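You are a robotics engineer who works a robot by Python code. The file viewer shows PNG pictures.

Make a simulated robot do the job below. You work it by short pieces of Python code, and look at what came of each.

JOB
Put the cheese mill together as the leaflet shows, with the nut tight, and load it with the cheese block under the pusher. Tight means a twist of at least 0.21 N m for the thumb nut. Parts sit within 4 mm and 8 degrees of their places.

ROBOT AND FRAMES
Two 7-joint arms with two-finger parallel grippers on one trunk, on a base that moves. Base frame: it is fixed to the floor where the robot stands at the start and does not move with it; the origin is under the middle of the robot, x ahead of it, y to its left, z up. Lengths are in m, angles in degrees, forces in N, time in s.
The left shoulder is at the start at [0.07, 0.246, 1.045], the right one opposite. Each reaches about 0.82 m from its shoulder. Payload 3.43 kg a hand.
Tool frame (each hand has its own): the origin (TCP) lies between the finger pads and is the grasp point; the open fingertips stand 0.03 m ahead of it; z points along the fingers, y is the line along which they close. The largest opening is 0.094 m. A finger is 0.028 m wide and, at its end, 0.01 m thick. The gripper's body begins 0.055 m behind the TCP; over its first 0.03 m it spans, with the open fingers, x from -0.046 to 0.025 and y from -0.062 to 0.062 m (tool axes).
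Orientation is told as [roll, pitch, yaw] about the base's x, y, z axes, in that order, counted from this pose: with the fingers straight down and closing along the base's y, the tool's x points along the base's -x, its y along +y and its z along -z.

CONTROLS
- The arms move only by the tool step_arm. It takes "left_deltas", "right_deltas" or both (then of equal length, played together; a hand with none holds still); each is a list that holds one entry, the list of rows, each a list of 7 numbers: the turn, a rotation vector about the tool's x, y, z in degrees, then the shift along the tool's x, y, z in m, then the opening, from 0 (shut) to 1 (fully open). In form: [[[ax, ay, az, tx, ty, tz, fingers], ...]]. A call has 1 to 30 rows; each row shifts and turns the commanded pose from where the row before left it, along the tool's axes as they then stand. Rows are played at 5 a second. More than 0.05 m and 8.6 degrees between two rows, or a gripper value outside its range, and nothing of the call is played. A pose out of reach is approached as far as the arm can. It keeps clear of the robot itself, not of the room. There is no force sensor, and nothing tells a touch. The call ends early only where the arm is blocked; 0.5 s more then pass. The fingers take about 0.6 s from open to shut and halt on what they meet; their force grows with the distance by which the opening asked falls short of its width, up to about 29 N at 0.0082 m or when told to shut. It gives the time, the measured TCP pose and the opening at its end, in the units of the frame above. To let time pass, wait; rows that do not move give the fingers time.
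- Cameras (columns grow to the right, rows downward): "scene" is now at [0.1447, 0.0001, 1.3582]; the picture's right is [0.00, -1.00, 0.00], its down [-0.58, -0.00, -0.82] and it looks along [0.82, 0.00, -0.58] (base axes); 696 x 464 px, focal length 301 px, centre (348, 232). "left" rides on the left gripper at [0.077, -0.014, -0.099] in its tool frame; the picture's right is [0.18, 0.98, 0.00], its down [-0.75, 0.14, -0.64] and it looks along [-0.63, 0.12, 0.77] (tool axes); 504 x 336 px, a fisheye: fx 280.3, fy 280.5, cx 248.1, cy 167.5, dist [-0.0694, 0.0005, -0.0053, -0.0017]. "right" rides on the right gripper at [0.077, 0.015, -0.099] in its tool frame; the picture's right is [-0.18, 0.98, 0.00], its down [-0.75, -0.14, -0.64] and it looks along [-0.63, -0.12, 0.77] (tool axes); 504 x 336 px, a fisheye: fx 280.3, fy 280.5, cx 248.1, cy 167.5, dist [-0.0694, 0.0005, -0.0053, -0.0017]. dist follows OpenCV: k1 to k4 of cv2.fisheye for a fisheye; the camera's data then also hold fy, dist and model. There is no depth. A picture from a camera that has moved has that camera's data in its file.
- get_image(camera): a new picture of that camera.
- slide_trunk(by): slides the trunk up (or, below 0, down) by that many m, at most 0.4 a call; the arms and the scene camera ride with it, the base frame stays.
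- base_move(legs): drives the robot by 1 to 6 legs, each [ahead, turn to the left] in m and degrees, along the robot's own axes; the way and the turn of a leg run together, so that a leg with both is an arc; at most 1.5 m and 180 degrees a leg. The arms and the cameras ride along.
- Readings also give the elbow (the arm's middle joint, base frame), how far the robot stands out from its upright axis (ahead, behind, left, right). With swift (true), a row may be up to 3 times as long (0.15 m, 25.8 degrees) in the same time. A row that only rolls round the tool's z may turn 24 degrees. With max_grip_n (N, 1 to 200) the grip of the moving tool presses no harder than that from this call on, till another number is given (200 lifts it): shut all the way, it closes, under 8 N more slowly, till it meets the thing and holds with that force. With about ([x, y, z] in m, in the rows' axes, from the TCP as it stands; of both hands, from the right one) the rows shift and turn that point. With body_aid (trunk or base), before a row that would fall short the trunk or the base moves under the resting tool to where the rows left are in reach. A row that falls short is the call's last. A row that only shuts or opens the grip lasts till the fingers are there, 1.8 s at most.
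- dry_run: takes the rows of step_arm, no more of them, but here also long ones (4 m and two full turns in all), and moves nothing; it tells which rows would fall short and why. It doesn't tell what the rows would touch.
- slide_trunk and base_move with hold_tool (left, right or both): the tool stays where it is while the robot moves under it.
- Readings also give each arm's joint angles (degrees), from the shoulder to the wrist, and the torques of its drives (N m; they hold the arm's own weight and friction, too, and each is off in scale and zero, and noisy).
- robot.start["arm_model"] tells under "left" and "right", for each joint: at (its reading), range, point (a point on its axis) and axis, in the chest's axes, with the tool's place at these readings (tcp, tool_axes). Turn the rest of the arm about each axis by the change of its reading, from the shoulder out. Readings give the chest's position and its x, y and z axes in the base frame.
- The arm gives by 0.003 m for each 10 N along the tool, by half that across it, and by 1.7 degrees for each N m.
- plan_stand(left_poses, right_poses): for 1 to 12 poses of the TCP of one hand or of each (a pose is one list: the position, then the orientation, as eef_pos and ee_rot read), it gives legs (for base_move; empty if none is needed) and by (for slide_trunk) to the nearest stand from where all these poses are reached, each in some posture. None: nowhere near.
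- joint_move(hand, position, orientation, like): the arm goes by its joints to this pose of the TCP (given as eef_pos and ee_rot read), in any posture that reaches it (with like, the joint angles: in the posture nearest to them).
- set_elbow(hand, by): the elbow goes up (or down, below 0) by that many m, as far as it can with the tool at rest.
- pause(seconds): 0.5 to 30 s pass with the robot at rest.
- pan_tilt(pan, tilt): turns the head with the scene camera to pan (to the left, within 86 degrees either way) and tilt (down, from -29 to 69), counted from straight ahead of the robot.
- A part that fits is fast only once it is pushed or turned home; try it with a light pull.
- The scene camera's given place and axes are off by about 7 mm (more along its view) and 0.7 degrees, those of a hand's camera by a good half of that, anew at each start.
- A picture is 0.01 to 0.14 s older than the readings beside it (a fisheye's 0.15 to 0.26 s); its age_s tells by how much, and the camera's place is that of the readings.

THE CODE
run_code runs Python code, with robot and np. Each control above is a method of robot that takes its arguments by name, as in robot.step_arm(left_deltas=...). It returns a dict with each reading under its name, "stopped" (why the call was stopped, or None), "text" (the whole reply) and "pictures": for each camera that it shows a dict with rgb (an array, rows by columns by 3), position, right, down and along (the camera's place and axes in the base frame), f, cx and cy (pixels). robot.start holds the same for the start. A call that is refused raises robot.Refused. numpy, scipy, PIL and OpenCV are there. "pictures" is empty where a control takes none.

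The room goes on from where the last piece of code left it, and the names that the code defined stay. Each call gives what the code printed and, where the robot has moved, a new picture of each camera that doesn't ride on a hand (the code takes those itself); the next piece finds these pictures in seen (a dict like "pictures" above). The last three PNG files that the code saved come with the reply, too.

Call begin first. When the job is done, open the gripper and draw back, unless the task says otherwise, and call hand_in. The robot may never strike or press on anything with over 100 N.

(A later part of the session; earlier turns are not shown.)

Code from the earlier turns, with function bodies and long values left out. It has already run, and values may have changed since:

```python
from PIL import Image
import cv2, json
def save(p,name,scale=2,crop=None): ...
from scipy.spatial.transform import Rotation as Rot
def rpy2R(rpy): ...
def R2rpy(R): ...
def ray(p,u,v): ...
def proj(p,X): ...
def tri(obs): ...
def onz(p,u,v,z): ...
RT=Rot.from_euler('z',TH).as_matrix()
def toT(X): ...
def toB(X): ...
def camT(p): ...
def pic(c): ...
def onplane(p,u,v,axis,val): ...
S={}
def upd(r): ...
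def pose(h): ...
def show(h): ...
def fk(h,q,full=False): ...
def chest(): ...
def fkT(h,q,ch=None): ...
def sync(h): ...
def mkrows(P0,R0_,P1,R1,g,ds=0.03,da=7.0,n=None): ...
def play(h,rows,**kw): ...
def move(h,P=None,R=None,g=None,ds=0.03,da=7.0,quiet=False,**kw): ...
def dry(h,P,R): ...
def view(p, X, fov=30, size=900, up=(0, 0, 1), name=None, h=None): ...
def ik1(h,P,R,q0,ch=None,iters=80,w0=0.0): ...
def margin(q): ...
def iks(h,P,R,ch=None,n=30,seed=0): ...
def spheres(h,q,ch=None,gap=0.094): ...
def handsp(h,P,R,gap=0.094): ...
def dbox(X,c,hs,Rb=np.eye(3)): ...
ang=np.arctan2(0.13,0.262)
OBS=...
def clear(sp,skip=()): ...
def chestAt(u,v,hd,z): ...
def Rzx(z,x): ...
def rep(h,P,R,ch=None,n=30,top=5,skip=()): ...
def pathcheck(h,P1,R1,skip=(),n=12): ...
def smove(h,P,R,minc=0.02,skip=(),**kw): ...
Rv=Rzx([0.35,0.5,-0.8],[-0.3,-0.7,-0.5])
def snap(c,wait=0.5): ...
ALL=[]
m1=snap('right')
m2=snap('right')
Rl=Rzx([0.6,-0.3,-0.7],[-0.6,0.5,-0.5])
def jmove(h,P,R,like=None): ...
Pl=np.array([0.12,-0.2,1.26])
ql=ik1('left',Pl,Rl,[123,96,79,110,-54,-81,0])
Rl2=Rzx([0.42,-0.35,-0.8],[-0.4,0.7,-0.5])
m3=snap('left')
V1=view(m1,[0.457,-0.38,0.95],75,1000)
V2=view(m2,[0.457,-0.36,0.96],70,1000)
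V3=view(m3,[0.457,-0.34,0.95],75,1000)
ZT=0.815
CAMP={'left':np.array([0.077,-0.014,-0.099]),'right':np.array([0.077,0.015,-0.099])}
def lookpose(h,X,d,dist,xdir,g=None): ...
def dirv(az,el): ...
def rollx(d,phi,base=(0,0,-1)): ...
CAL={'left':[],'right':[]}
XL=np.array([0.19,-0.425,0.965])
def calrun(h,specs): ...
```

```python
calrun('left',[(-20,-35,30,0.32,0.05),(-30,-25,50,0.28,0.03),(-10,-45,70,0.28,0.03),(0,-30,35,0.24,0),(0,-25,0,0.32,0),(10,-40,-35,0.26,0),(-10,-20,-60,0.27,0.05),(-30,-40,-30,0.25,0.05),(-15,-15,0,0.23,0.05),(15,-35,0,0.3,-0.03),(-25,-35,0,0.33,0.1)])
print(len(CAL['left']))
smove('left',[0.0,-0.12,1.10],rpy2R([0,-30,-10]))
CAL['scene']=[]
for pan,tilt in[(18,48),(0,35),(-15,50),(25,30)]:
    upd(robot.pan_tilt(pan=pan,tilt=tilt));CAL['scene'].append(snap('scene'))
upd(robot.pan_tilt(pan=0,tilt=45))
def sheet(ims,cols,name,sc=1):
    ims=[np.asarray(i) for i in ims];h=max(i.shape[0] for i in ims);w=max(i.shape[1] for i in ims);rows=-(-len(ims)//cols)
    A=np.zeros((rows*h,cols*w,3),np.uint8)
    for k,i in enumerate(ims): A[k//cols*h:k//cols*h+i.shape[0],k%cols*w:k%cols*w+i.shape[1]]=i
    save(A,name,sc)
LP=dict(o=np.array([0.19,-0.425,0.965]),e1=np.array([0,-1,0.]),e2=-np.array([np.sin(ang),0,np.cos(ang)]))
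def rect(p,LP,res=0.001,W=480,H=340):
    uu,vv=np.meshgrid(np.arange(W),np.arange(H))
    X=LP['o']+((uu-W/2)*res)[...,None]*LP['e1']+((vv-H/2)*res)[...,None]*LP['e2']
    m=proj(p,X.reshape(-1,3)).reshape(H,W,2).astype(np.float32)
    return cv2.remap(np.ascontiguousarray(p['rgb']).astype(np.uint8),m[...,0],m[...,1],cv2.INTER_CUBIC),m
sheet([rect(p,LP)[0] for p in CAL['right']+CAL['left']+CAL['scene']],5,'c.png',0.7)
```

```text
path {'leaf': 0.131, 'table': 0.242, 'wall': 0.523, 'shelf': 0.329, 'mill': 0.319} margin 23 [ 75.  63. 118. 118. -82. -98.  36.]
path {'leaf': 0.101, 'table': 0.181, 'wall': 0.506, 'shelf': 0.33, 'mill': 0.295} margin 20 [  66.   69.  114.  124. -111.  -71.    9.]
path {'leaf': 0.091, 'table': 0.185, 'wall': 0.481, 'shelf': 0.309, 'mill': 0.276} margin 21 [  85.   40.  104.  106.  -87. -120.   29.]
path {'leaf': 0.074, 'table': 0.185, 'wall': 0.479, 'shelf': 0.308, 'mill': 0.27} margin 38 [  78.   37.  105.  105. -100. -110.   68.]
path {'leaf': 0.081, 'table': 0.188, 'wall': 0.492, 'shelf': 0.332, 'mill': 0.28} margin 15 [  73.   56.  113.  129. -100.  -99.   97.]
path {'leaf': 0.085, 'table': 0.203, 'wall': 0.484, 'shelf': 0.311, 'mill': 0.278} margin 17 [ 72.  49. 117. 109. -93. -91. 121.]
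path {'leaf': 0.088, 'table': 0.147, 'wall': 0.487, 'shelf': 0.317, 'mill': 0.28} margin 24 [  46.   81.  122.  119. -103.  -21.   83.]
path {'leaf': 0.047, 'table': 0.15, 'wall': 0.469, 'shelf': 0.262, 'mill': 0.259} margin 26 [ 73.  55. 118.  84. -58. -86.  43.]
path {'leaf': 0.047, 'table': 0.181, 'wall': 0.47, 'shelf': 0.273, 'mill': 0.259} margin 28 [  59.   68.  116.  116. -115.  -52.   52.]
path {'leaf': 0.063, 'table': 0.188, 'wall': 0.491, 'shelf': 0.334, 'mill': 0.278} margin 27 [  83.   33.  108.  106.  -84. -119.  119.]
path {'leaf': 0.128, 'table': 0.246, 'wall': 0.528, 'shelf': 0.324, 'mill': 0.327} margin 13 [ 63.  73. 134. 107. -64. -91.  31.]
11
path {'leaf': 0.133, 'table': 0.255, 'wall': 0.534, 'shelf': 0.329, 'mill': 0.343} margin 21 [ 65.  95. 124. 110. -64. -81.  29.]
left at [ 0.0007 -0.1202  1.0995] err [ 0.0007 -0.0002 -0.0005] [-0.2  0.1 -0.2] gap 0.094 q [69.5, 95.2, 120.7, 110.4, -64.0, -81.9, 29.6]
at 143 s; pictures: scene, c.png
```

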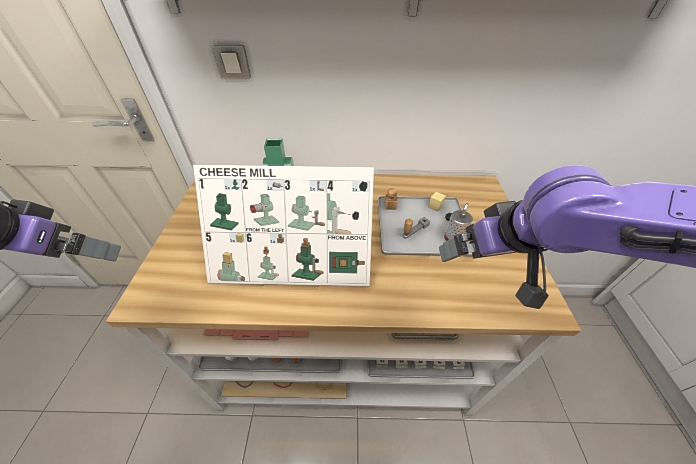

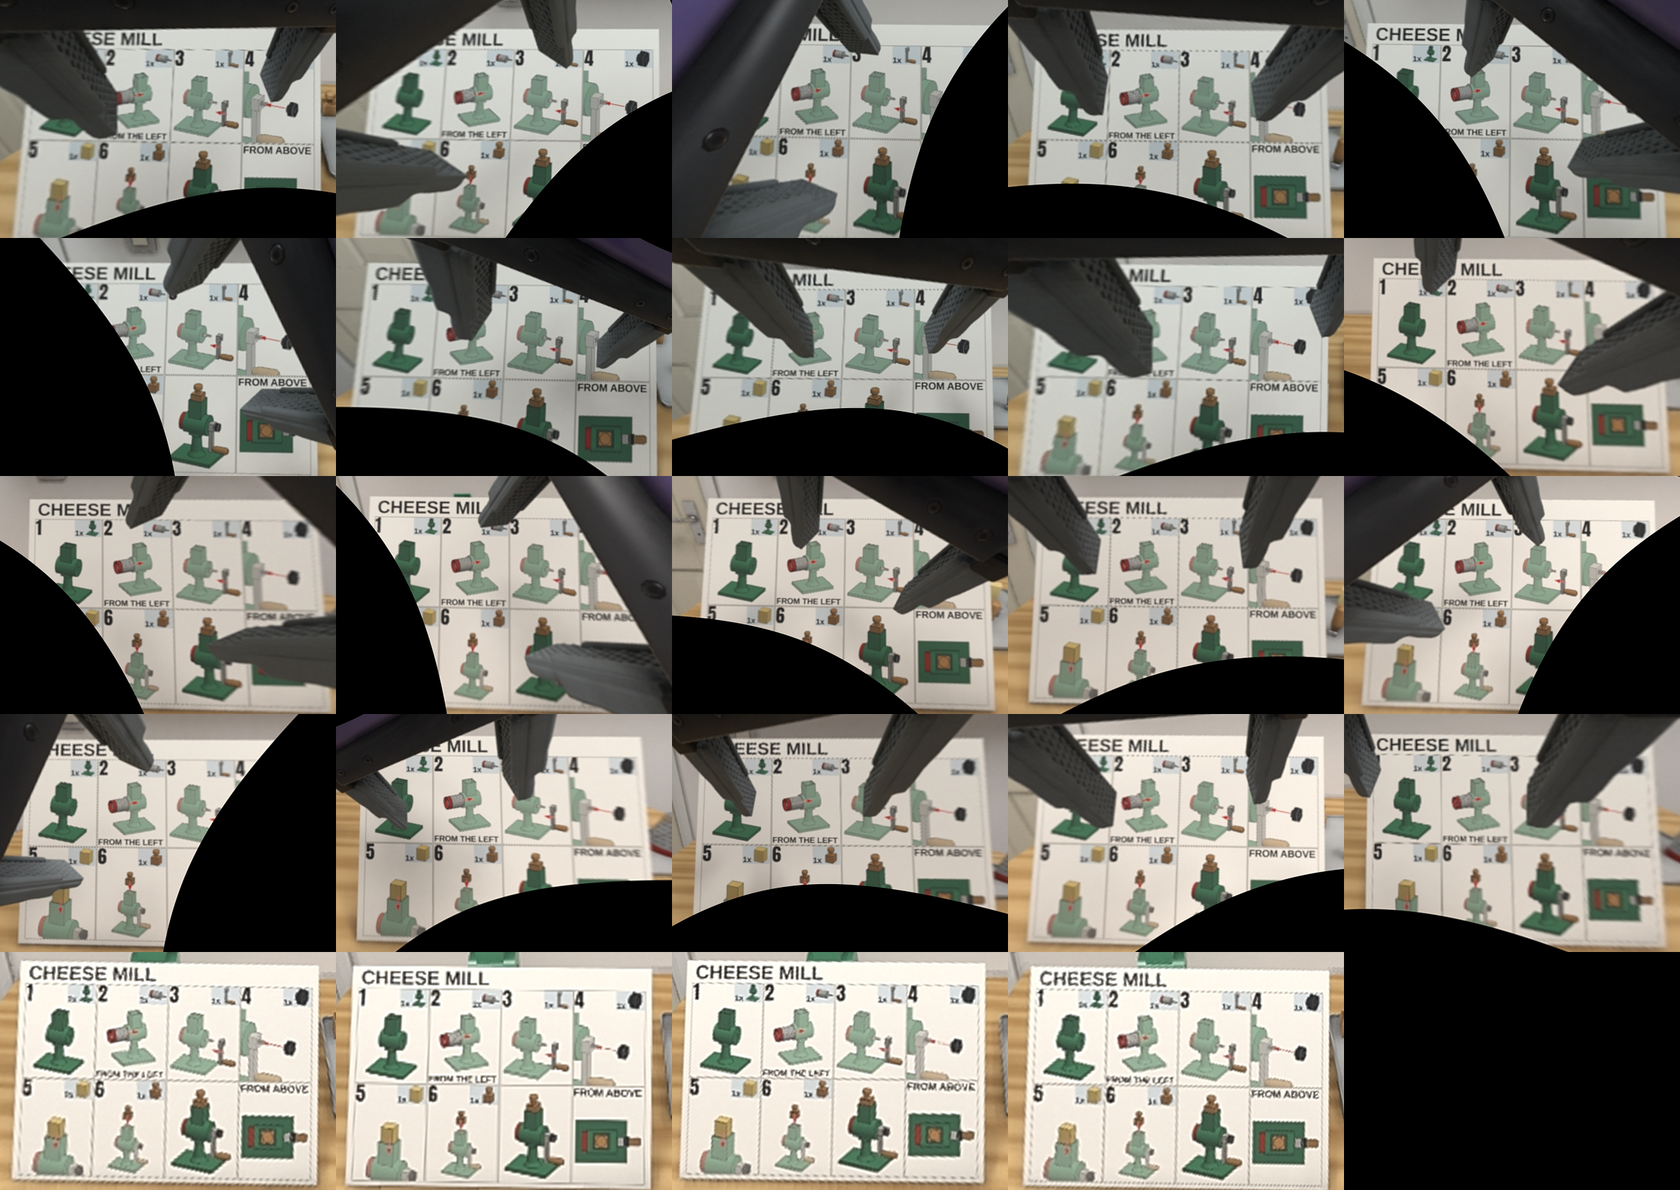

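```python
from scipy.optimize import least_squares
from scipy.ndimage import map_coordinates
COR={c:np.zeros(6) for c in('left','right','scene')}
def cor(p,c=None):
    c=COR[p['cam']] if c is None else c
    raw=p.get('raw') or {k:np.array(p[k]) for k in('position','right','down','along')}
    M=np.c_[raw['right'],raw['down'],raw['along']]
    U,_,Vt=np.linalg.svd(M);M=U@Vt
    M2=M@Rot.from_rotvec(c[3:6]).as_matrix()
    q=dict(p);q['raw']=raw;q['position']=raw['position']+M@c[:3];q['right'],q['down'],q['along']=M2.T
    return q
PIC=CAL['right']+CAL['left']+CAL['scene']
def gray(a): return cv2.GaussianBlur(cv2.cvtColor(a,cv2.COLOR_RGB2GRAY).astype(np.float32),(0,0),1.0)
def match(ref,feats,LP,sr,hw=14,thr=0.88):
    obs=[]
    for i,p in enumerate(PIC):
        im,m=rect(cor(p),LP);g=gray(im)
        for j,(x,y) in enumerate(feats):
            T=ref[y-hw:y+hw+1,x-hw:x+hw+1]
            x0,y0=max(0,x-hw-sr),max(0,y-hw-sr);W=g[y0:y+hw+sr+1,x0:x+hw+sr+1]
            r_=cv2.matchTemplate(W,T,cv2.TM_CCOEFF_NORMED);_,mx,_,(a,b)=cv2.minMaxLoc(r_)
            if mx<thr or a in(0,r_.shape[1]-1) or b in(0,r_.shape[0]-1):continue
            dx=0.5*(r_[b,a-1]-r_[b,a+1])/(r_[b,a-1]-2*mx+r_[b,a+1]);dy=0.5*(r_[b-1,a]-r_[b+1,a])/(r_[b-1,a]-2*mx+r_[b+1,a])
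            xx,yy=x0+a+hw+dx,y0+b+hw+dy
            uv=[map_coordinates(m[...,k],[[yy],[xx]],order=1)[0] for k in(0,1)]
            if p['cam']!='scene' and not(8<uv[1]<230 and 5<uv[0]<499):continue
            obs.append((i,j,uv[0],uv[1]))
    return np.array(obs)
def plane(LP,x):
    R=Rot.from_rotvec(LP['e1']*x[1]+LP['e2']*x[2]).as_matrix();n=np.cross(LP['e1'],LP['e2'])
    return dict(o=LP['o']+n*x[0],e1=R@LP['e1'],e2=R@LP['e2'])
def BA(obs,feats,LP,perpose=False):
    nf=len(feats);I=obs[:,0].astype(int);Jx=obs[:,1].astype(int)
    def res(x):
        L=plane(LP,x[18:21]);f=x[21:21+2*nf].reshape(-1,2);X=L['o']+f[:,:1]*L['e1']+f[:,1:]*L['e2']
        out=np.zeros((len(obs),2))
        for i,p in enumerate(PIC):
            k=('left','right','scene').index(p['cam']);c=x[6*k:6*k+6].copy()
            if perpose:c+=x[21+2*nf+6*i:27+2*nf+6*i]
            s=I==i
            if s.any():out[s]=proj(cor(p,c),X[Jx[s]])-obs[s,2:]
        pr=[x[:18]/np.tile([.005,.005,.005,.01,.01,.01],3)*0.3]
        if perpose:pr.append(x[21+2*nf:]/np.tile([.0004]*3+[.002]*3,len(PIC))*0.4)
        return np.concatenate([out.ravel()]+pr)
    x0=np.r_[COR['left'],COR['right'],COR['scene'],0,0,0,((feats-[240,170])*0.001).ravel(),np.zeros(6*len(PIC) if perpose else 0)]
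    s=least_squares(res,x0,loss='soft_l1',f_scale=0.7,x_scale=0.001,max_nfev=15)
    e=np.linalg.norm(s.fun[:2*len(obs)].reshape(-1,2),axis=1)
    print('n',len(obs),'median px',np.median(e),[round(float(np.median(e[I==i])),2) for i in range(len(PIC)) if (I==i).any()])
    return s.x
ref=gray(rect(PIC[21],LP)[0])
mask=np.zeros(ref.shape,np.uint8);mask[40:315,40:435]=1
feats=cv2.goodFeaturesToTrack(ref,60,0.03,18,mask=mask,blockSize=9).reshape(-1,2).astype(int)
obs=match(ref,feats,LP,28,thr=0.85)
x=BA(obs,feats,LP)
for k,c in enumerate(('left','right','scene')):COR[c]=x[6*k:6*k+6];print(c,COR[c][:3]*1000,np.degrees(COR[c][3:]))
LP=plane(LP,x[18:21]);print(LP)
```

```text
n 946 median px 0.4805982710590533 [0.89, 1.06, 1.71, 1.42, 0.31, 0.84, 0.64, 0.42, 0.48, 0.47, 0.76, 0.37, 0.31, 0.64, 0.67, 0.96, 1.01, 0.38, 0.44, 1.01, 0.19, 0.15, 0.23, 0.17]
left [-0.3896 -4.94   -4.4118] [-0.056   0.0159 -0.1876]
right [-0.4382  3.883   6.9036] [-0.4545  0.0162 -0.1796]
scene [ 0.159  -1.9975 23.6846] [-0.7703  0.4521  0.1149]
{'o': array([ 0.1926, -0.425 ,  0.9637]), 'e1': array([-0.0182, -0.9998,  0.0098]), 'e2': array([-0.4993,  0.0006, -0.8664])}
at 143 s; pictures: none, as the robot has not moved
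```

```python
for it in range(2):
    ims=[]
    for p in PIC:
        im,m=rect(cor(p),LP);ims.append(im)
    ref=gray(np.mean(ims[20:],0).astype(np.uint8))
    feats=cv2.goodFeaturesToTrack(ref,70,0.03,16,mask=mask,blockSize=9).reshape(-1,2).astype(int)
    obs=match(ref,feats,LP,6,thr=0.92)
    x=BA(obs,feats,LP,perpose=True)
    for k,c in enumerate(('left','right','scene')):COR[c]=x[6*k:6*k+6];print(c,COR[c][:3]*1000,np.degrees(COR[c][3:]))
    LP=plane(LP,x[18:21])
pp=x[21+2*len(feats):].reshape(-1,6);print((np.c_[pp[:,:3]*1000,np.degrees(pp[:,3:])]).round(2))
print(LP)
```

```text
n 1067 median px 0.07284014346904674 [0.06, 0.11, 0.09, 0.11, 0.06, 0.13, 0.07, 0.06, 0.08, 0.09, 0.07, 0.08, 0.07, 0.07, 0.1, 0.1, 0.09, 0.09, 0.08, 0.08, 0.06, 0.06, 0.06, 0.05]
left [-0.3197 -4.837  -3.7143] [-0.0048 -0.0274 -0.2374]
right [0.4901 4.7214 7.2416] [-0.3109 -0.1403 -0.2673]
scene [-0.3024 -0.7707 22.5481] [-0.669   0.5025  0.0812]
n 1060 median px 0.07535003831197742 [0.06, 0.11, 0.1, 0.11, 0.07, 0.13, 0.07, 0.07, 0.09, 0.07, 0.07, 0.08, 0.06, 0.09, 0.08, 0.09, 0.08, 0.08, 0.1, 0.1, 0.06, 0.07, 0.06, 0.05]
left [-0.3243 -4.8398 -3.7274] [-0.0067 -0.0262 -0.2482]
right [0.5546 4.7764 7.2289] [-0.3008 -0.149  -0.2713]
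scene [-0.3718 -0.7613 22.5635] [-0.6685  0.5073  0.076 ]
[[ 0.04  0.46 -0.35 -0.11 -0.03  0.01]
 [-0.47 -0.49  0.08  0.06 -0.09 -0.04]
 [ 0.16  0.58  0.08 -0.18  0.07 -0.04]
 [ 0.59  0.21 -1.03 -0.03  0.14  0.08]
 [-0.15 -0.12  0.18  0.01 -0.05 -0.05]
 [-0.53 -0.02  0.3   0.05 -0.07  0.  ]
 [ 0.31 -0.01  0.08  0.04  0.06  0.04]
 [-0.12 -0.28 -0.06  0.05 -0.03  0.03]
 [ 0.14 -0.22  0.32  0.06  0.02 -0.03]
 [ 0.31  0.08 -0.62 -0.03  0.04 -0.02]
 [ 0.25  0.17  0.21 -0.1   0.08  0.04]
 [-0.07  0.04  0.46 -0.05 -0.03 -0.02]
 [ 0.02  0.02 -0.45  0.02  0.04 -0.07]
 [ 0.2  -0.04 -0.39  0.07  0.05  0.04]
 [-0.2   0.07 -1.14 -0.02 -0.08 -0.01]
 [ 0.35 -0.1   0.46  0.03  0.11  0.01]
 [-0.58 -0.32  0.1   0.13 -0.08  0.1 ]
 [-0.09 -0.09  0.83  0.02 -0.04 -0.01]
 [-0.01  0.12  0.52 -0.05  0.05 -0.01]
 [-0.26  0.01 -0.28  0.01 -0.2  -0.05]
 [-0.02  0.03  0.01 -0.03 -0.01 -0.02]
 [ 0.02 -0.01 -0.    0.01  0.01  0.01]
 [ 0.03 -0.    0.02  0.    0.05  0.01]
 [-0.03 -0.02  0.    0.01 -0.03  0.  ]]
{'o': array([ 0.1923, -0.425 ,  0.9639]), 'e1': array([-0.0176, -0.9998,  0.0094]), 'e2': array([-0.4995,  0.0006, -0.8663])}
at 143 s; pictures: none, as the robot has not moved
```

```python
def snap(c,wait=0.5):
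    if wait: upd(robot.pause(seconds=wait))
    p=pic(c);p['cam']=c
    if c!='scene': p['tool']=pose(c);p['gap']=S[c+'_finger_gap']
    p=cor(p);ALL.append(p);p['id']=len(ALL)-1
    return p
def v2p(V,praw,u,v):
    o,d=ray(V,u,v);uv=proj(praw,o+d)[0];return (cor(praw),uv[0],uv[1])
A=lambda u,v:v2p(V1,m1,u,v);B=lambda u,v:v2p(V2,m2,u,v);C=lambda u,v:v2p(V3,m3,u,v)
print('hole',tri([A(530,549),B(554,606)]))
print('plate front-left top',tri([A(354,670),B(359,670),C(556,782)]))
print('plate back-left top',tri([A(527,631),C(359,708)]))
print('hopper back-left top',tri([B(527,342),C(451,313)]))
print('hopper back-right top',tri([B(590,378),C(498,302)]))
print('leaf foot corner',tri([A(194,649),B(187,648)]))
print('plate back-right top',onz(*A(661,770),0.838))
print('plate front-right top',onz(*C(643,626),0.838))
cm1,cm2,cm3=cor(m1),cor(m2),cor(m3)
Q=[cor(p) for p in CAL['scene']]
save(Q[1],'s0.png',2)
```

```text
hole (array([ 0.4622, -0.4081,  0.9433]), [0.0002, 0.0002])
plate front-left top (array([ 0.3994, -0.2957,  0.8289]), [0.0005, 0.0005, 0.0002])
plate back-left top (array([ 0.5154, -0.2909,  0.8275]), [0.0004, 0.0004])
hopper back-left top (array([ 0.4817, -0.3406,  1.0329]), [0.0002, 0.0002])
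hopper back-right top (array([ 0.4839, -0.3883,  1.0335]), [0.0005, 0.0005])
leaf foot corner (array([ 0.3083, -0.2238,  0.8218]), [0.0005, 0.0005])
plate back-right top [ 0.5156 -0.4428  0.838 ]
plate front-right top [ 0.4006 -0.4277  0.838 ]
at 143 s; pictures: s0.png
```

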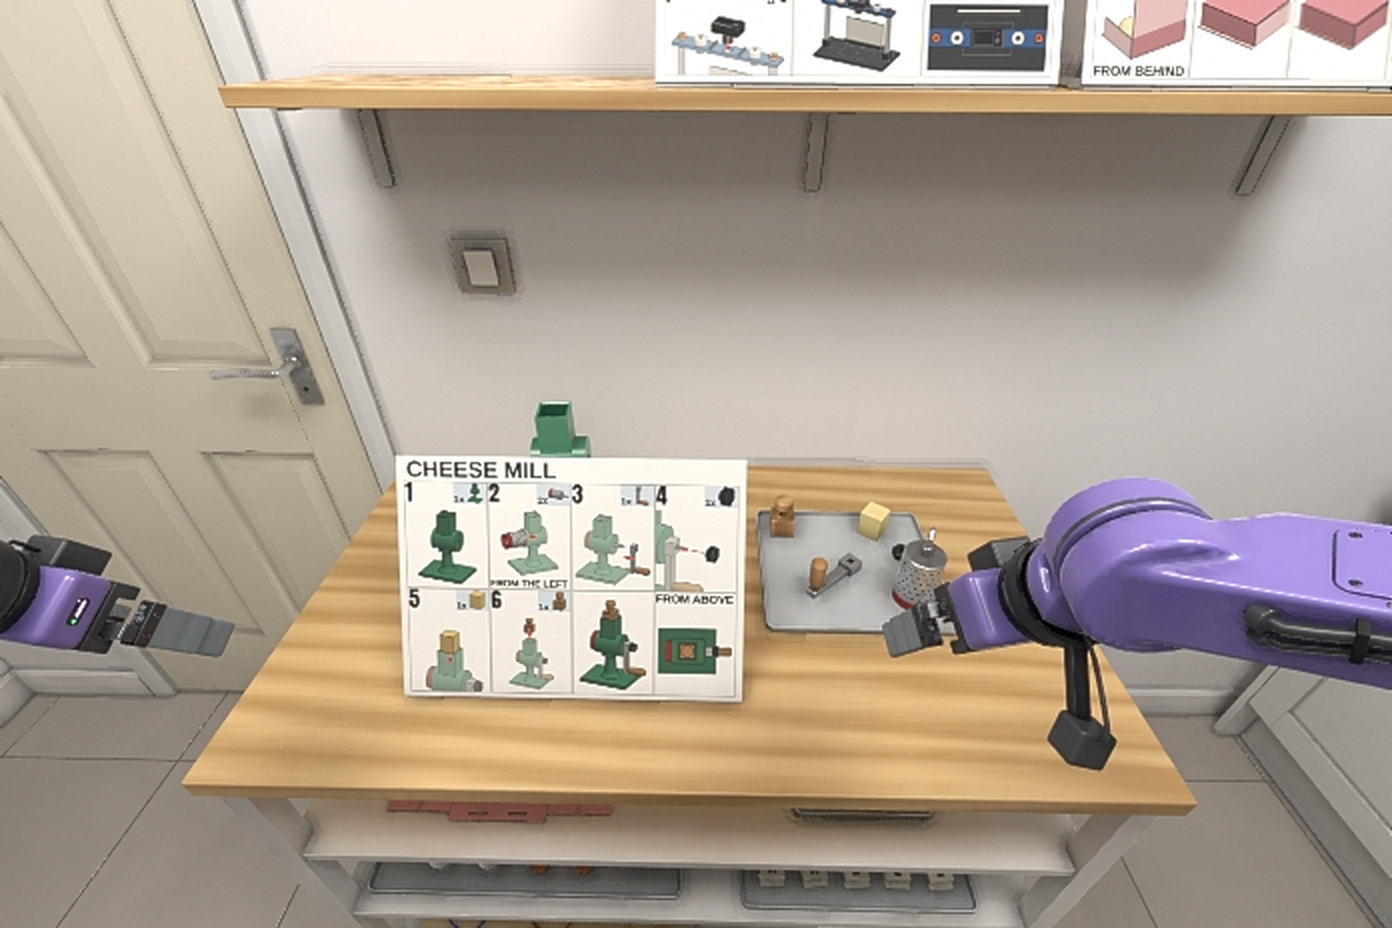

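```python
ZT=0.819
OBS['table']=(np.array([0.305,-0.56,ZT-0.4]),np.array([0.32,0.57,0.40]),np.eye(3))
ang=np.radians(30)
OBS['leaf']=(np.array([0.188,-0.425,0.957]),np.array([0.004,0.22,0.162]),Rot.from_euler('y',ang).as_matrix())
OBS['drum']=(np.array([0.27,-0.895,0.89]),np.array([0.033,0.033,0.075]),np.eye(3))
smove('right',[0.0,-0.82,1.13],rpy2R([0,-20,0]))
smove('left',[-0.02,-0.14,1.2],rpy2R([0,-30,-10]))
upd(robot.base_move(legs=[[0.19,0]]));print(chest())
TR=[]
def lookat(h,X,az,el,dist,phi=0,base=None,g=None,**kw):
    d=dirv(az,el);base=-dirv(az,0)+[0,0,-1] if base is None else base
    P,R=lookpose(h,X,d,dist,rollx(d,phi,base),g);smove(h,P,R,quiet=True,**kw);return snap(h)
XT=np.array([0.33,-0.84,0.84])
for a in[(XT,0,-65,0.27),(XT,30,-45,0.27),(XT,-35,-45,0.27)]:
    try: TR.append(lookat('right',*a))
    except Exception as e: print(e)
for i,p in enumerate(TR): view(p,XT,66,1200,h=900,name=f'r{i}.png')
```

```text
path {'leaf': 0.232, 'table': 0.252, 'wall': 0.598, 'shelf': 0.368, 'mill': 0.522, 'drum': 0.237} margin 10 [160.  46.  30. 118. -48. -70.  68.]
right at [ 0.001  -0.8201  1.1304] err [ 0.001  -0.0001  0.0004] [ 0.1  0.1 -0.3] gap 0.0943 q [159.9, 45.3, 29.3, 118.1, -47.8, -69.6, 67.8]
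path {'leaf': 0.215, 'table': 0.258, 'wall': 0.598, 'shelf': 0.373, 'mill': 0.43, 'drum': 0.726} margin 16 [  77.   91.  131.  110.  -52. -105.   43.]
left at [-0.0197 -0.1412  1.1987] err [ 0.0003 -0.0012 -0.0013] [-0.2  0.  -0.1] gap 0.094 q [79.2, 90.4, 129.6, 109.5, -51.6, -105.9, 43.7]
(array([-0.3009, -0.5782,  1.1933]), array([[ 1.    , -0.0039,  0.0018],
       [ 0.0039,  1.    ,  0.0001],
       [-0.0018, -0.0001,  1.    ]]))
path {'leaf': 0.122, 'table': 0.135, 'wall': 0.281, 'shelf': 0.125, 'mill': 0.383, 'drum': -0.011} margin 13 [120.  35.  38.  79. -33. -73.  44.]
path not clear
path {'leaf': 0.129, 'table': 0.114, 'wall': 0.32, 'shelf': 0.174, 'mill': 0.41, 'drum': -0.012} margin 13 [124.  59.  38.  98. -54. -52.   7.]
path not clear
path {'leaf': 0.07, 'table': 0.114, 'wall': 0.321, 'shelf': 0.177, 'mill': 0.348, 'drum': 0.002} margin 12 [134.  21.  24. 105. -69. -45. 112.]
path not clear
at 147 s; pictures: scene
```

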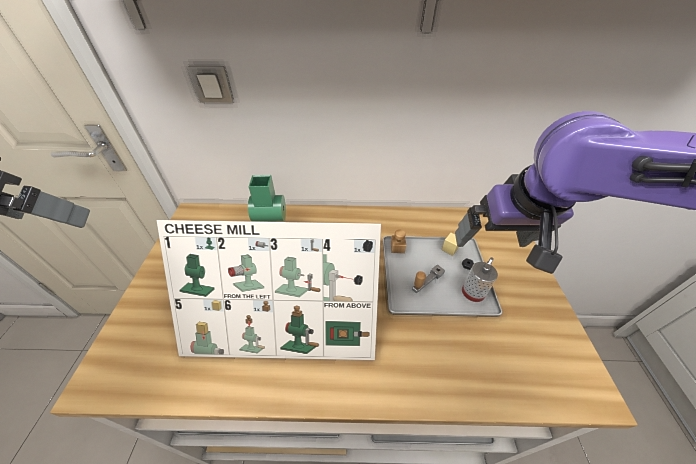

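```python
XT=np.array([0.33,-0.83,0.85])
TR=[snap('scene',0)]
for a in[(XT,0,-68,0.30),(XT,30,-48,0.33),(XT,-35,-45,0.31)]:
    try: TR.append(lookat('right',*a))
    except Exception as e: print(e)
TV=[view(p,XT,60,1200,h=900,name=f'r{i}.png') for i,p in enumerate(TR[1:])]
```

```text
path {'leaf': 0.119, 'table': 0.174, 'wall': 0.275, 'shelf': 0.096, 'mill': 0.375, 'drum': 0.028} margin 13 [124.  33.  39.  77. -26. -81.  46.]
path {'leaf': 0.132, 'table': 0.172, 'wall': 0.287, 'shelf': 0.102, 'mill': 0.381, 'drum': 0.026} margin 35 [135.  64.  37. 104. -50. -66.  14.]
path {'leaf': 0.058, 'table': 0.153, 'wall': 0.344, 'shelf': 0.178, 'mill': 0.334, 'drum': 0.016} margin 30 [139.  23.  29. 110. -65. -54. 116.]
path not clear
at 153 s; pictures: scene, r0.png, r1.png
```

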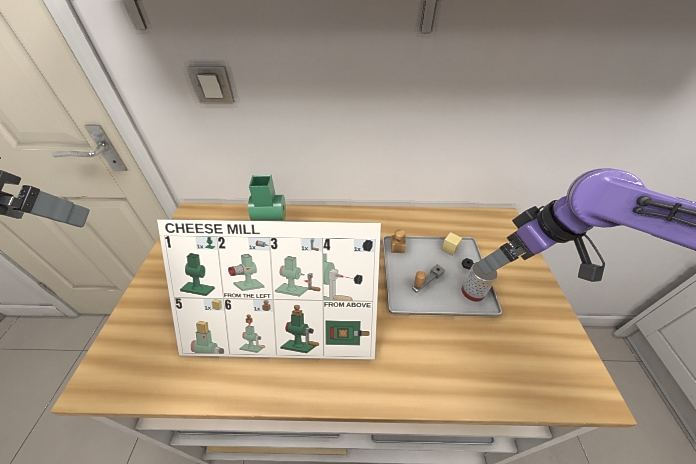

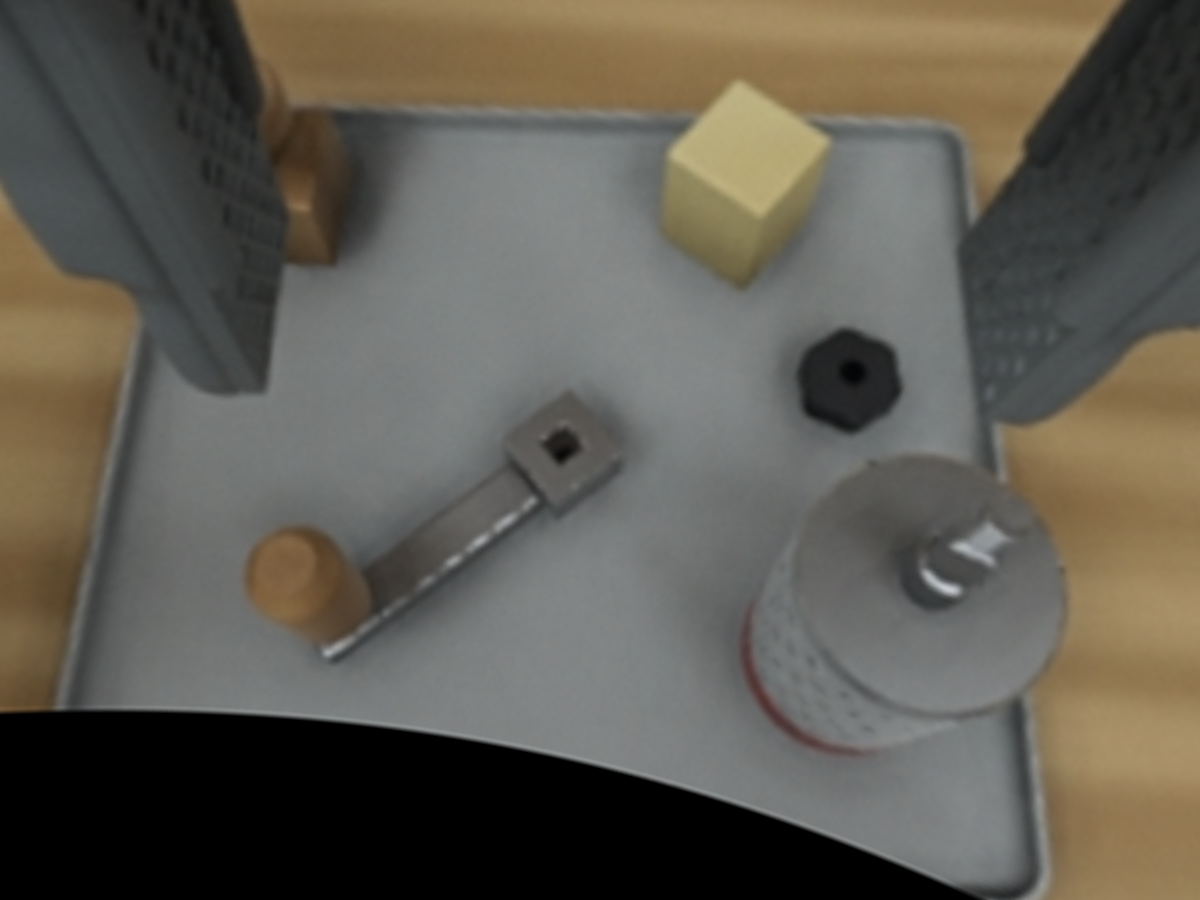

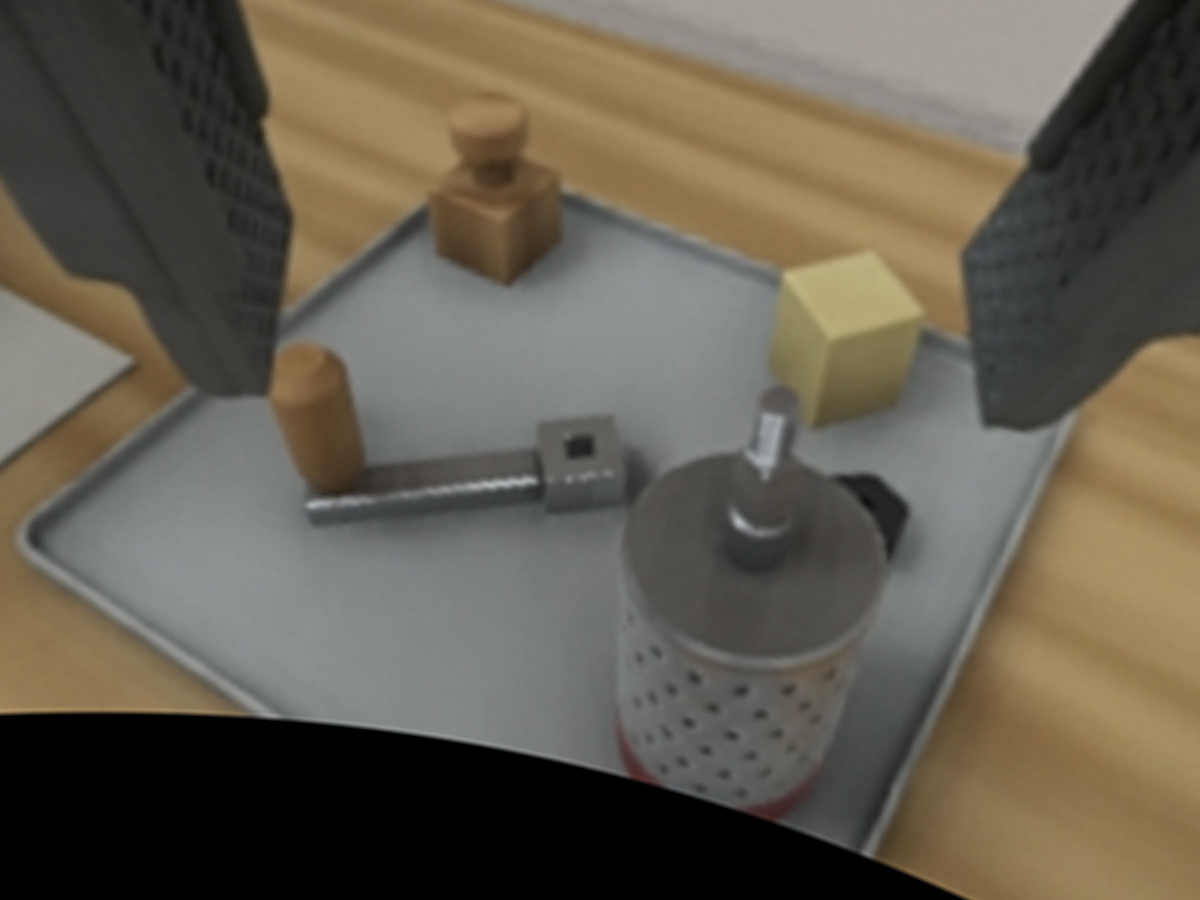

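```python
smove('right',[0.15,-0.88,1.03],rpy2R([0,-30,10]))
TR.append(lookat('right',[0.27,-0.89,0.895],0,-18,0.24))
TR.append(lookat('right',[0.31,-0.80,0.85],-20,-22,0.24))
TV.append(view(TR[3],[0.27,-0.89,0.895],50,1100,h=1000,name='r0.png'))
TV.append(view(TR[4],[0.32,-0.82,0.85],50,1400,h=900,name='r1.png'))
```

```text
path {'leaf': 0.179, 'table': 0.174, 'wall': 0.358, 'shelf': 0.182, 'mill': 0.464, 'drum': 0.029} margin 9 [155.  90.  26. 135. -86. -78.  61.]
right at [ 0.1508 -0.8807  1.0302] err [ 0.0008 -0.0007  0.0002] [ 0.1  0.2 -0.2] gap 0.0943 q [152.2, 90.1, 28.0, 135.0, -86.1, -78.0, 61.2]
path {'leaf': 0.18, 'table': 0.114, 'wall': 0.43, 'shelf': 0.291, 'mill': 0.477, 'drum': 0.041} margin 7 [ 147.  109.   16.  136. -132.  -57.   65.]
ik fails at 0.3333333333333333
Traceback (most recent call last):
  File "code25", line 4, in <module>
    TR.append(lookat('right',[0.31,-0.80,0.85],-20,-22,0.24))
              ~~~~~~^^^^^^^^^^^^^^^^^^^^^^^^^^^^^^^^^^^^^^^^
  File "code23", line 13, in lookat
    P,R=lookpose(h,X,d,dist,rollx(d,phi,base),g);smove(h,P,R,quiet=True,**kw);return snap(h)
                                                 ~~~~~^^^^^^^^^^^^^^^^^^^^^^^
  File "code13", line 17, in smove
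    if c is None or c<minc: raise Exception('path not clear')
                            ^^^^^^^^^^^^^^^^^^^^^^^^^^^^^^^^^
Exception: path not clear
at 157 s; pictures: scene
```

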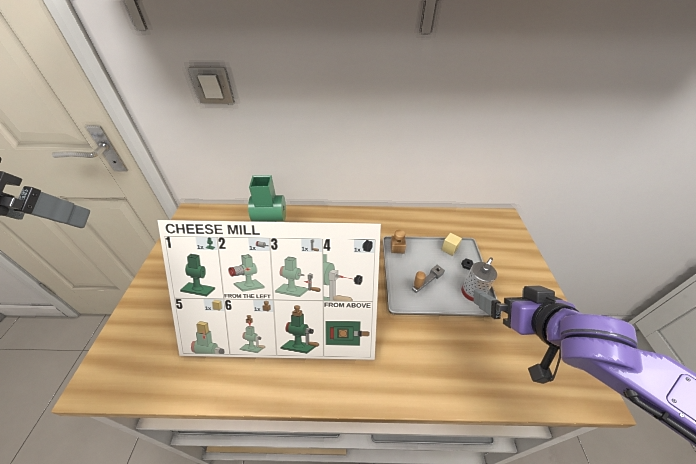

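```python
TV.append(view(TR[3],[0.27,-0.89,0.89],45,1100,h=1000,name='r0.png'))
TR.append(lookat('right',[0.31,-0.79,0.85],25,-25,0.22,minc=0.012))
TV.append(view(TR[4],[0.32,-0.81,0.85],50,1400,h=900,name='r1.png'))
```

```text
ik fails at 0.41666666666666663
Traceback (most recent call last):
  File "code26", line 3, in <module>
    TR.append(lookat('right',[0.31,-0.79,0.85],25,-25,0.22,minc=0.012))
              ~~~~~~^^^^^^^^^^^^^^^^^^^^^^^^^^^^^^^^^^^^^^^^^^^^^^^^^^
  File "code23", line 13, in lookat
    P,R=lookpose(h,X,d,dist,rollx(d,phi,base),g);smove(h,P,R,quiet=True,**kw);return snap(h)
                                                 ~~~~~^^^^^^^^^^^^^^^^^^^^^^^
  File "code13", line 17, in smove
    if c is None or c<minc: raise Exception('path not clear')
                            ^^^^^^^^^^^^^^^^^^^^^^^^^^^^^^^^^
Exception: path not clear
at 157 s; pictures: r0.png
```

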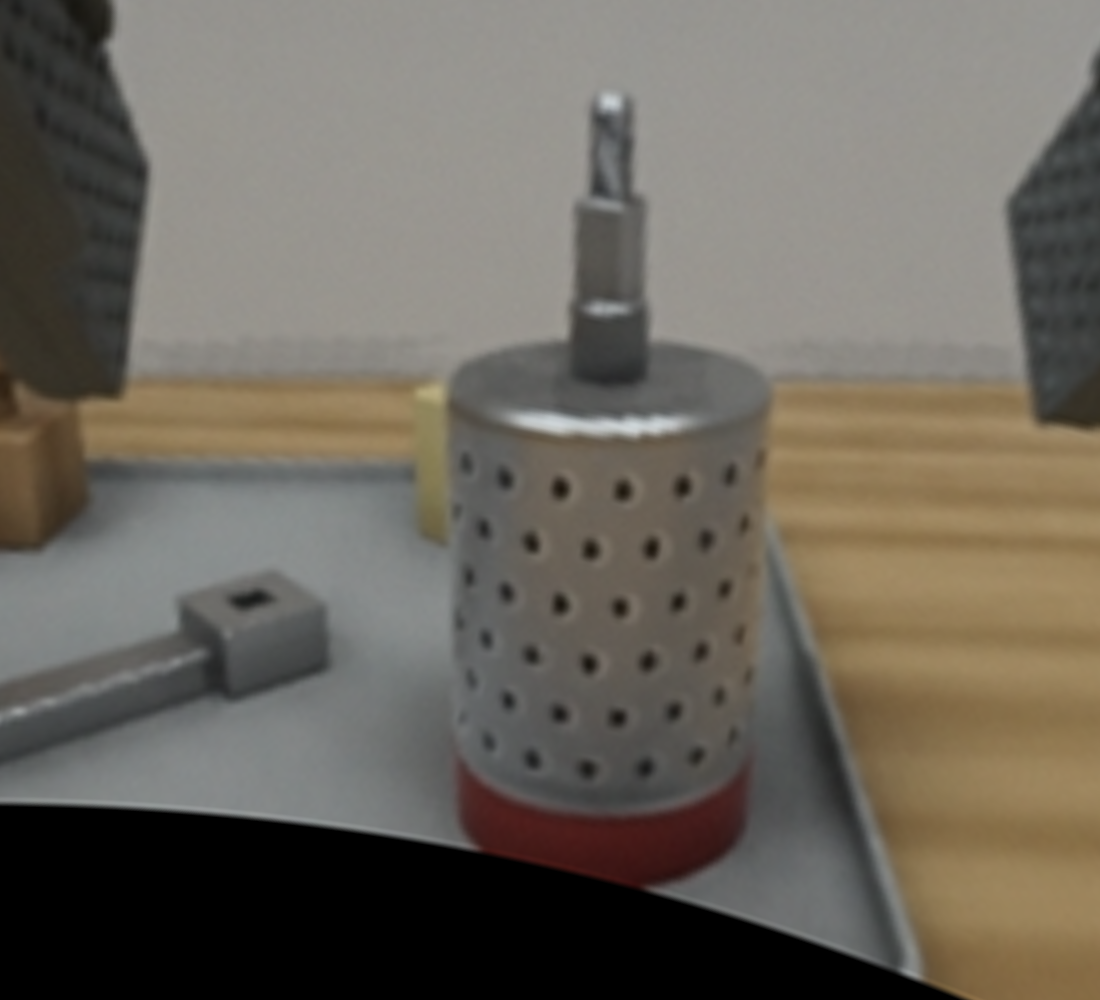

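```python
a,b,c=TV
print('shaft tip',tri([(a,1013,512),(b,779,398),(c,611,93)]))
print('drum top centre',tri([(a,931,585),(b,755,557),(c,609,380)]))
for n,pa,pb,pc in[('hub c1',(570,391),(613,416),(272,569)),('hub c2',(623,452),(622,470),(327,604)),('hub c3',(556,503),(545,478),(222,632)),('hub c4',(502,441),(538,423),(179,598)),('hole',(562,443),(579,444),(253,599))]:
    print(n,tri([(a,*pa),(b,*pb),(c,*pc)]))
print('hub c3 bottom',tri([(a,557,517),(b,548,514),(c,229,699)]))
print('arm end top corner',tri([(a,327,654),(b,308,506)]))
print('handle top',tri([(a,290,565),(b,305,358)]))
for n,pa,pb in[('ch1',(738,80),(871,252)),('ch2',(832,140),(925,314)),('ch3',(760,217),(832,337)),('ch4',(667,155),(782,271)),('ch3b',(742,290),(815,428))]:
    print(n,tri([(a,*pa),(b,*pb)]))
print('pusher corner bottom',tri([(a,334,265),(b,508,284),(c,40,547)]))
print('nut hole',tri([(a,853,371),(b,866,503)]))
X0=tri([(a,931,585),(b,755,557),(c,609,380)])[0]
for n,pt in dict(tip=(611,92),sqtop=(610,200),sqbot=(610,308),top=(609,380),L=(447,385),R=(772,388),thrL=(590,150),thrR=(633,150),sqL=(576,250),sqR=(645,250),jL=(571,340),jR=(649,340),redL=(458,762),redR=(751,762),redLb=(459,812),redRb=(746,812)).items(): print(n,onplane(c,*pt,0,X0[0]))
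```

```text
shaft tip (array([ 0.2776, -0.9001,  0.9583]), [0.0004, 0.0006, 0.0003])
drum top centre (array([ 0.2769, -0.9009,  0.9096]), [0.0003, 0.001, 0.0007])
hub c1 (array([ 0.3527, -0.8208,  0.8402]), [0.0, 0.0006, 0.0007])
hub c2 (array([ 0.3332, -0.8367,  0.8403]), [0.0001, 0.0006, 0.0005])
hub c3 (array([ 0.3173, -0.8169,  0.8407]), [0.0005, 0.0004, 0.0007])
hub c4 (array([ 0.3369, -0.8012,  0.8397]), [0.0004, 0.0004, 0.0])
hole (array([ 0.3359, -0.8187,  0.8401]), [0.0, 0.0004, 0.0004])
hub c3 bottom (array([ 0.3181, -0.8168,  0.8227]), [0.0004, 0.0008, 0.0008])
arm end top corner (array([ 0.275, -0.753,  0.831]), [0.0001, 0.0001])
handle top (array([ 0.2858, -0.7582,  0.8906]), [0.0004, 0.0004])
ch1 (array([ 0.4454, -0.8717,  0.8673]), [0.0003, 0.0003])
ch2 (array([ 0.423 , -0.8991,  0.8677]), [0.0001, 0.0001])
ch3 (array([ 0.397 , -0.8767,  0.867 ]), [0.0005, 0.0005])
ch4 (array([ 0.4171, -0.8497,  0.8688]), [0.0004, 0.0004])
ch3b (array([ 0.3984, -0.8774,  0.8222]), [0.0008, 0.0008])
pusher corner bottom (array([ 0.4057, -0.7408,  0.8242]), [0.0003, 0.0005, 0.0002])
nut hole (array([ 0.3611, -0.9076,  0.8393]), [0.001, 0.001])
tip [ 0.2769 -0.8999  0.9589]
sqtop [ 0.2769 -0.9001  0.9414]
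sqbot [ 0.2769 -0.9004  0.923 ]
top [ 0.2769 -0.9004  0.9101]
L [ 0.2769 -0.8717  0.9091]
R [ 0.2769 -0.9292  0.9087]
thrL [ 0.2769 -0.8966  0.9496]
thrR [ 0.2769 -0.9038  0.9496]
sqL [ 0.2769 -0.8944  0.933 ]
sqR [ 0.2769 -0.9062  0.933 ]
jL [ 0.2769 -0.8936  0.9173]
jR [ 0.2769 -0.9073  0.9173]
redL [ 0.2769 -0.8718  0.8321]
redR [ 0.2769 -0.9296  0.8323]
redLb [ 0.2769 -0.8717  0.8205]
redRb [ 0.2769 -0.9292  0.8208]
at 157 s; pictures: none, as the robot has not moved
```

```python
def circ(c,ax,r,n=48):
    ax=np.array(ax,float);ax/=np.linalg.norm(ax);e=np.cross(ax,[0,0,1.] if abs(ax[2])<0.9 else [1.,0,0]);e/=np.linalg.norm(e);f=np.cross(ax,e)
    t=np.linspace(0,2*np.pi,n+1);return np.array(c)+r*(np.cos(t)[:,None]*e+np.sin(t)[:,None]*f)
def boxl(c,hs):
    c=np.array(c);L=[]
    for z in(-1,1): L.append(np.array([c+np.array([x,y,z])*hs for x,y in[(-1,-1),(1,-1),(1,1),(-1,1),(-1,-1)]]))
    for x in(-1,1):
        for y in(-1,1): L.append(np.array([c+np.array([x,y,z])*hs for z in(-1,1)]))
    return L
def xf(L,P,R): return [l@R.T+P for l in L]
def draw(V,L,name=None,col=(255,0,255)):
    im=V['rgb'].copy() if name is not None or True else None
    for l in L:
        uv=proj(V,l);cv2.polylines(im,[(uv*16).astype(np.int32)],False,col,1,cv2.LINE_AA,4)
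    W=dict(V);W['rgb']=im
    if name: Image.fromarray(im).save(name)
    return W
def Rz(a): return Rot.from_euler('z',a,degrees=True).as_matrix()
# mill frame: origin on the axis under the hopper's centre; +y toward the open (left) side
MD=dict(yR=-0.0435,yL=0.040,Ro=0.036,Ri=0.030,rh=0.0075,hop=0.024,hin=0.019,top=0.090,pl=(0.060,0.075),ply=-0.002,pz=-0.115)
def millwire(D=None):
    D=D or MD;y=[0,1,0]
    L=[circ([0,D['yR'],0],y,D['Ro']),circ([0,D['yR'],0],y,D['rh']),circ([0,D['yL'],0],y,D['Ro']),circ([0,D['yL'],0],y,D['Ri'])]
    L+=boxl([0,0,D['top']-0.03],[D['hop'],D['hop'],0.03])[1:]+boxl([0,0,D['top']],[D['hin'],D['hin'],0])[:1]
    L+=boxl([0,D['ply'],D['pz']-0.0045],[D['pl'][0],D['pl'][1],0.0045])[1:]
    return L
MP=np.array([0.4595,-0.3655,0.9433]);MR=Rz(2.4)
ims=[draw(view(p,MP+[0,0,-0.01],50,800),xf(millwire(),MP,MR))['rgb'] for p in(cm1,cm2,cm3)]
sheet(ims[:2],2,'a.png');sheet(ims[2:],1,'b.png')
```

```text
at 157 s; pictures: a.png, b.png
```

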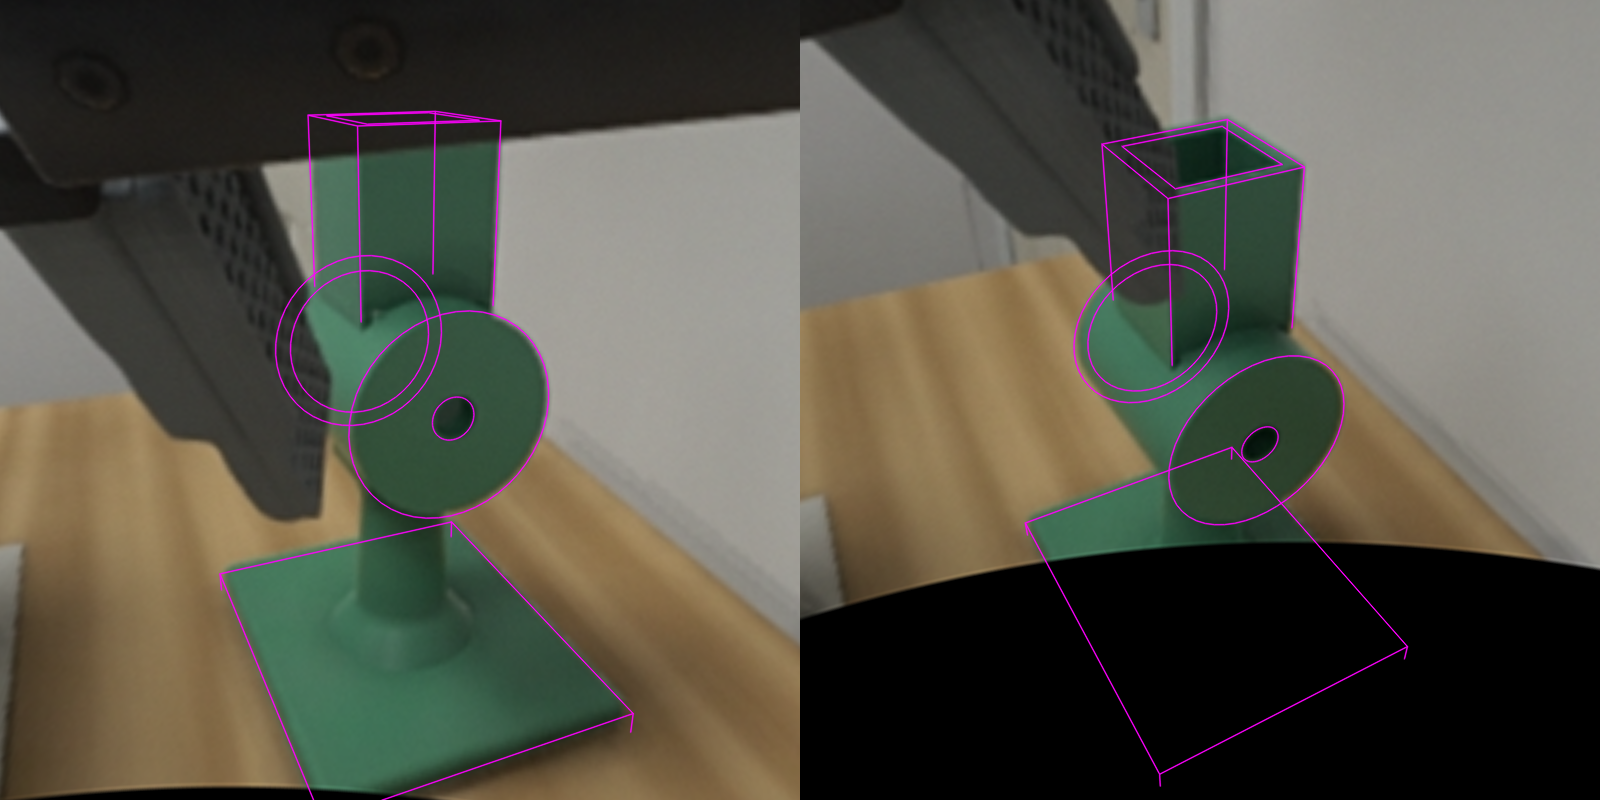

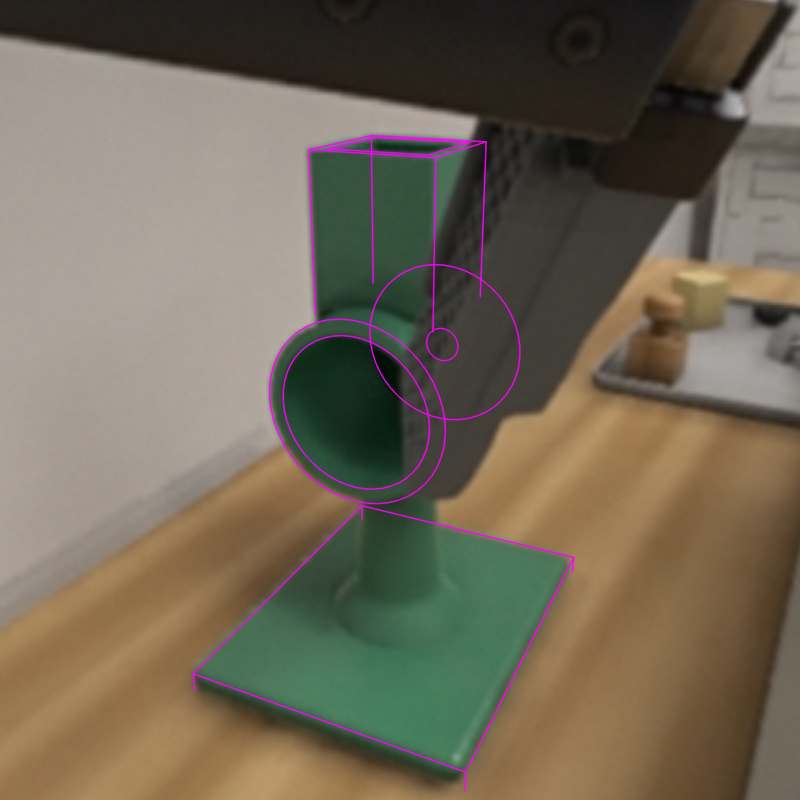

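```python
MP0=MP.copy();MR0=MR.copy()
smove('right',[0.13,-0.95,1.03],rpy2R([0,-35,10]))
smove('right',[0.15,-1.15,1.12],rpy2R([0,-30,10]))
upd(robot.slide_trunk(by=0.04));print(chest()[0])
Rg=MR@rpy2R([0,-35,0]);Pg=MP+[0,0,0.077]
rep('left',Pg,Rg,skip=('mill',),top=3)
rep('left',[0.085,-0.80,1.02],rpy2R([0,-35,0]),skip=('mill',),top=3)
smove('left',[0.25,-0.36,1.25],Rg)
smove('left',Pg-Rg[:,2]*0.06+[0,0,0.03],Rg,skip=('mill',))
g1=snap('left');draw(view(g1,MP+[0,0,0.03],70,1000),xf(millwire(),MP,MR),'l.png');
```

```text
path {'leaf': 0.194, 'table': 0.12, 'wall': 0.431, 'shelf': 0.32, 'mill': 0.483, 'drum': 0.044} margin 6 [137. 113.  48. 136. -87. -83.  43.]
right at [ 0.1291 -0.9492  1.0286] err [-0.0009  0.0008 -0.0014] [0.1 0.2 0. ] gap 0.0943 q [135.3, 112.4, 49.0, 136.0, -87.1, -82.4, 43.1]
path {'leaf': 0.267, 'table': 0.187, 'wall': 0.447, 'shelf': 0.247, 'mill': 0.56, 'drum': 0.105} margin 10 [ 141.  104.   63.   98.  -59. -103.   19.]
right at [ 0.1482 -1.1507  1.1218] err [-0.0018 -0.0007  0.0018] [ 0.3 -0.2  0.2] gap 0.0943 q [140.3, 104.0, 64.1, 97.8, -58.5, -102.9, 18.4]
[-0.3017 -0.579   1.2324]
[107.  13.  35.  52. -53. -40.  47.] m 36 ('leaf', 0.042) elb [ 0.05 -0.28  1.29]
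[106.  13.  37.  52. -55. -41.  48.] m 36 ('leaf', 0.042) elb [ 0.05 -0.28  1.29]
[100.  19.  55.  52. -72. -50.  53.] m 42 ('leaf', 0.038) elb [ 0.05 -0.26  1.26]
[  76.  -22.   89.   81.   -1.  123. -124.] m 1 ('leaf', 0.131) elb [ 0.02 -0.47  1.17]
[  75.  -22.   90.   81.  -96. -123.  141.] m 1 ('leaf', 0.131) elb [ 0.02 -0.47  1.17]
[  69.  -22.   93.   81.  -12.  128. -131.] m 1 ('leaf', 0.131) elb [ 0.01 -0.47  1.14]
path {'leaf': 0.121, 'table': 0.359, 'wall': 0.352, 'shelf': 0.112, 'mill': 0.241, 'drum': 0.513} margin 17 [  90.   51.  119.  109.  -69. -122.   95.]
left at [ 0.2495 -0.3594  1.2508] err [-0.0005  0.0006  0.0008] [-0.1  0.3  0.1] gap 0.094 q [94.7, 52.5, 112.9, 109.1, -69.0, -116.9, 93.3]
path {'leaf': 0.024, 'table': 0.251, 'wall': 0.177, 'shelf': 0.048, 'drum': 0.464} margin 34 [  80.   30.  110.   68. -100.  -86.   63.]
left at [ 0.4245 -0.3682  1.0996] err [-0.0006 -0.0013  0.0002] [ 0.3  0.1 -0.1] gap 0.094 q [81.4, 30.6, 108.3, 68.0, -99.0, -85.9, 63.8]
at 167 s; pictures: scene, l.png
```

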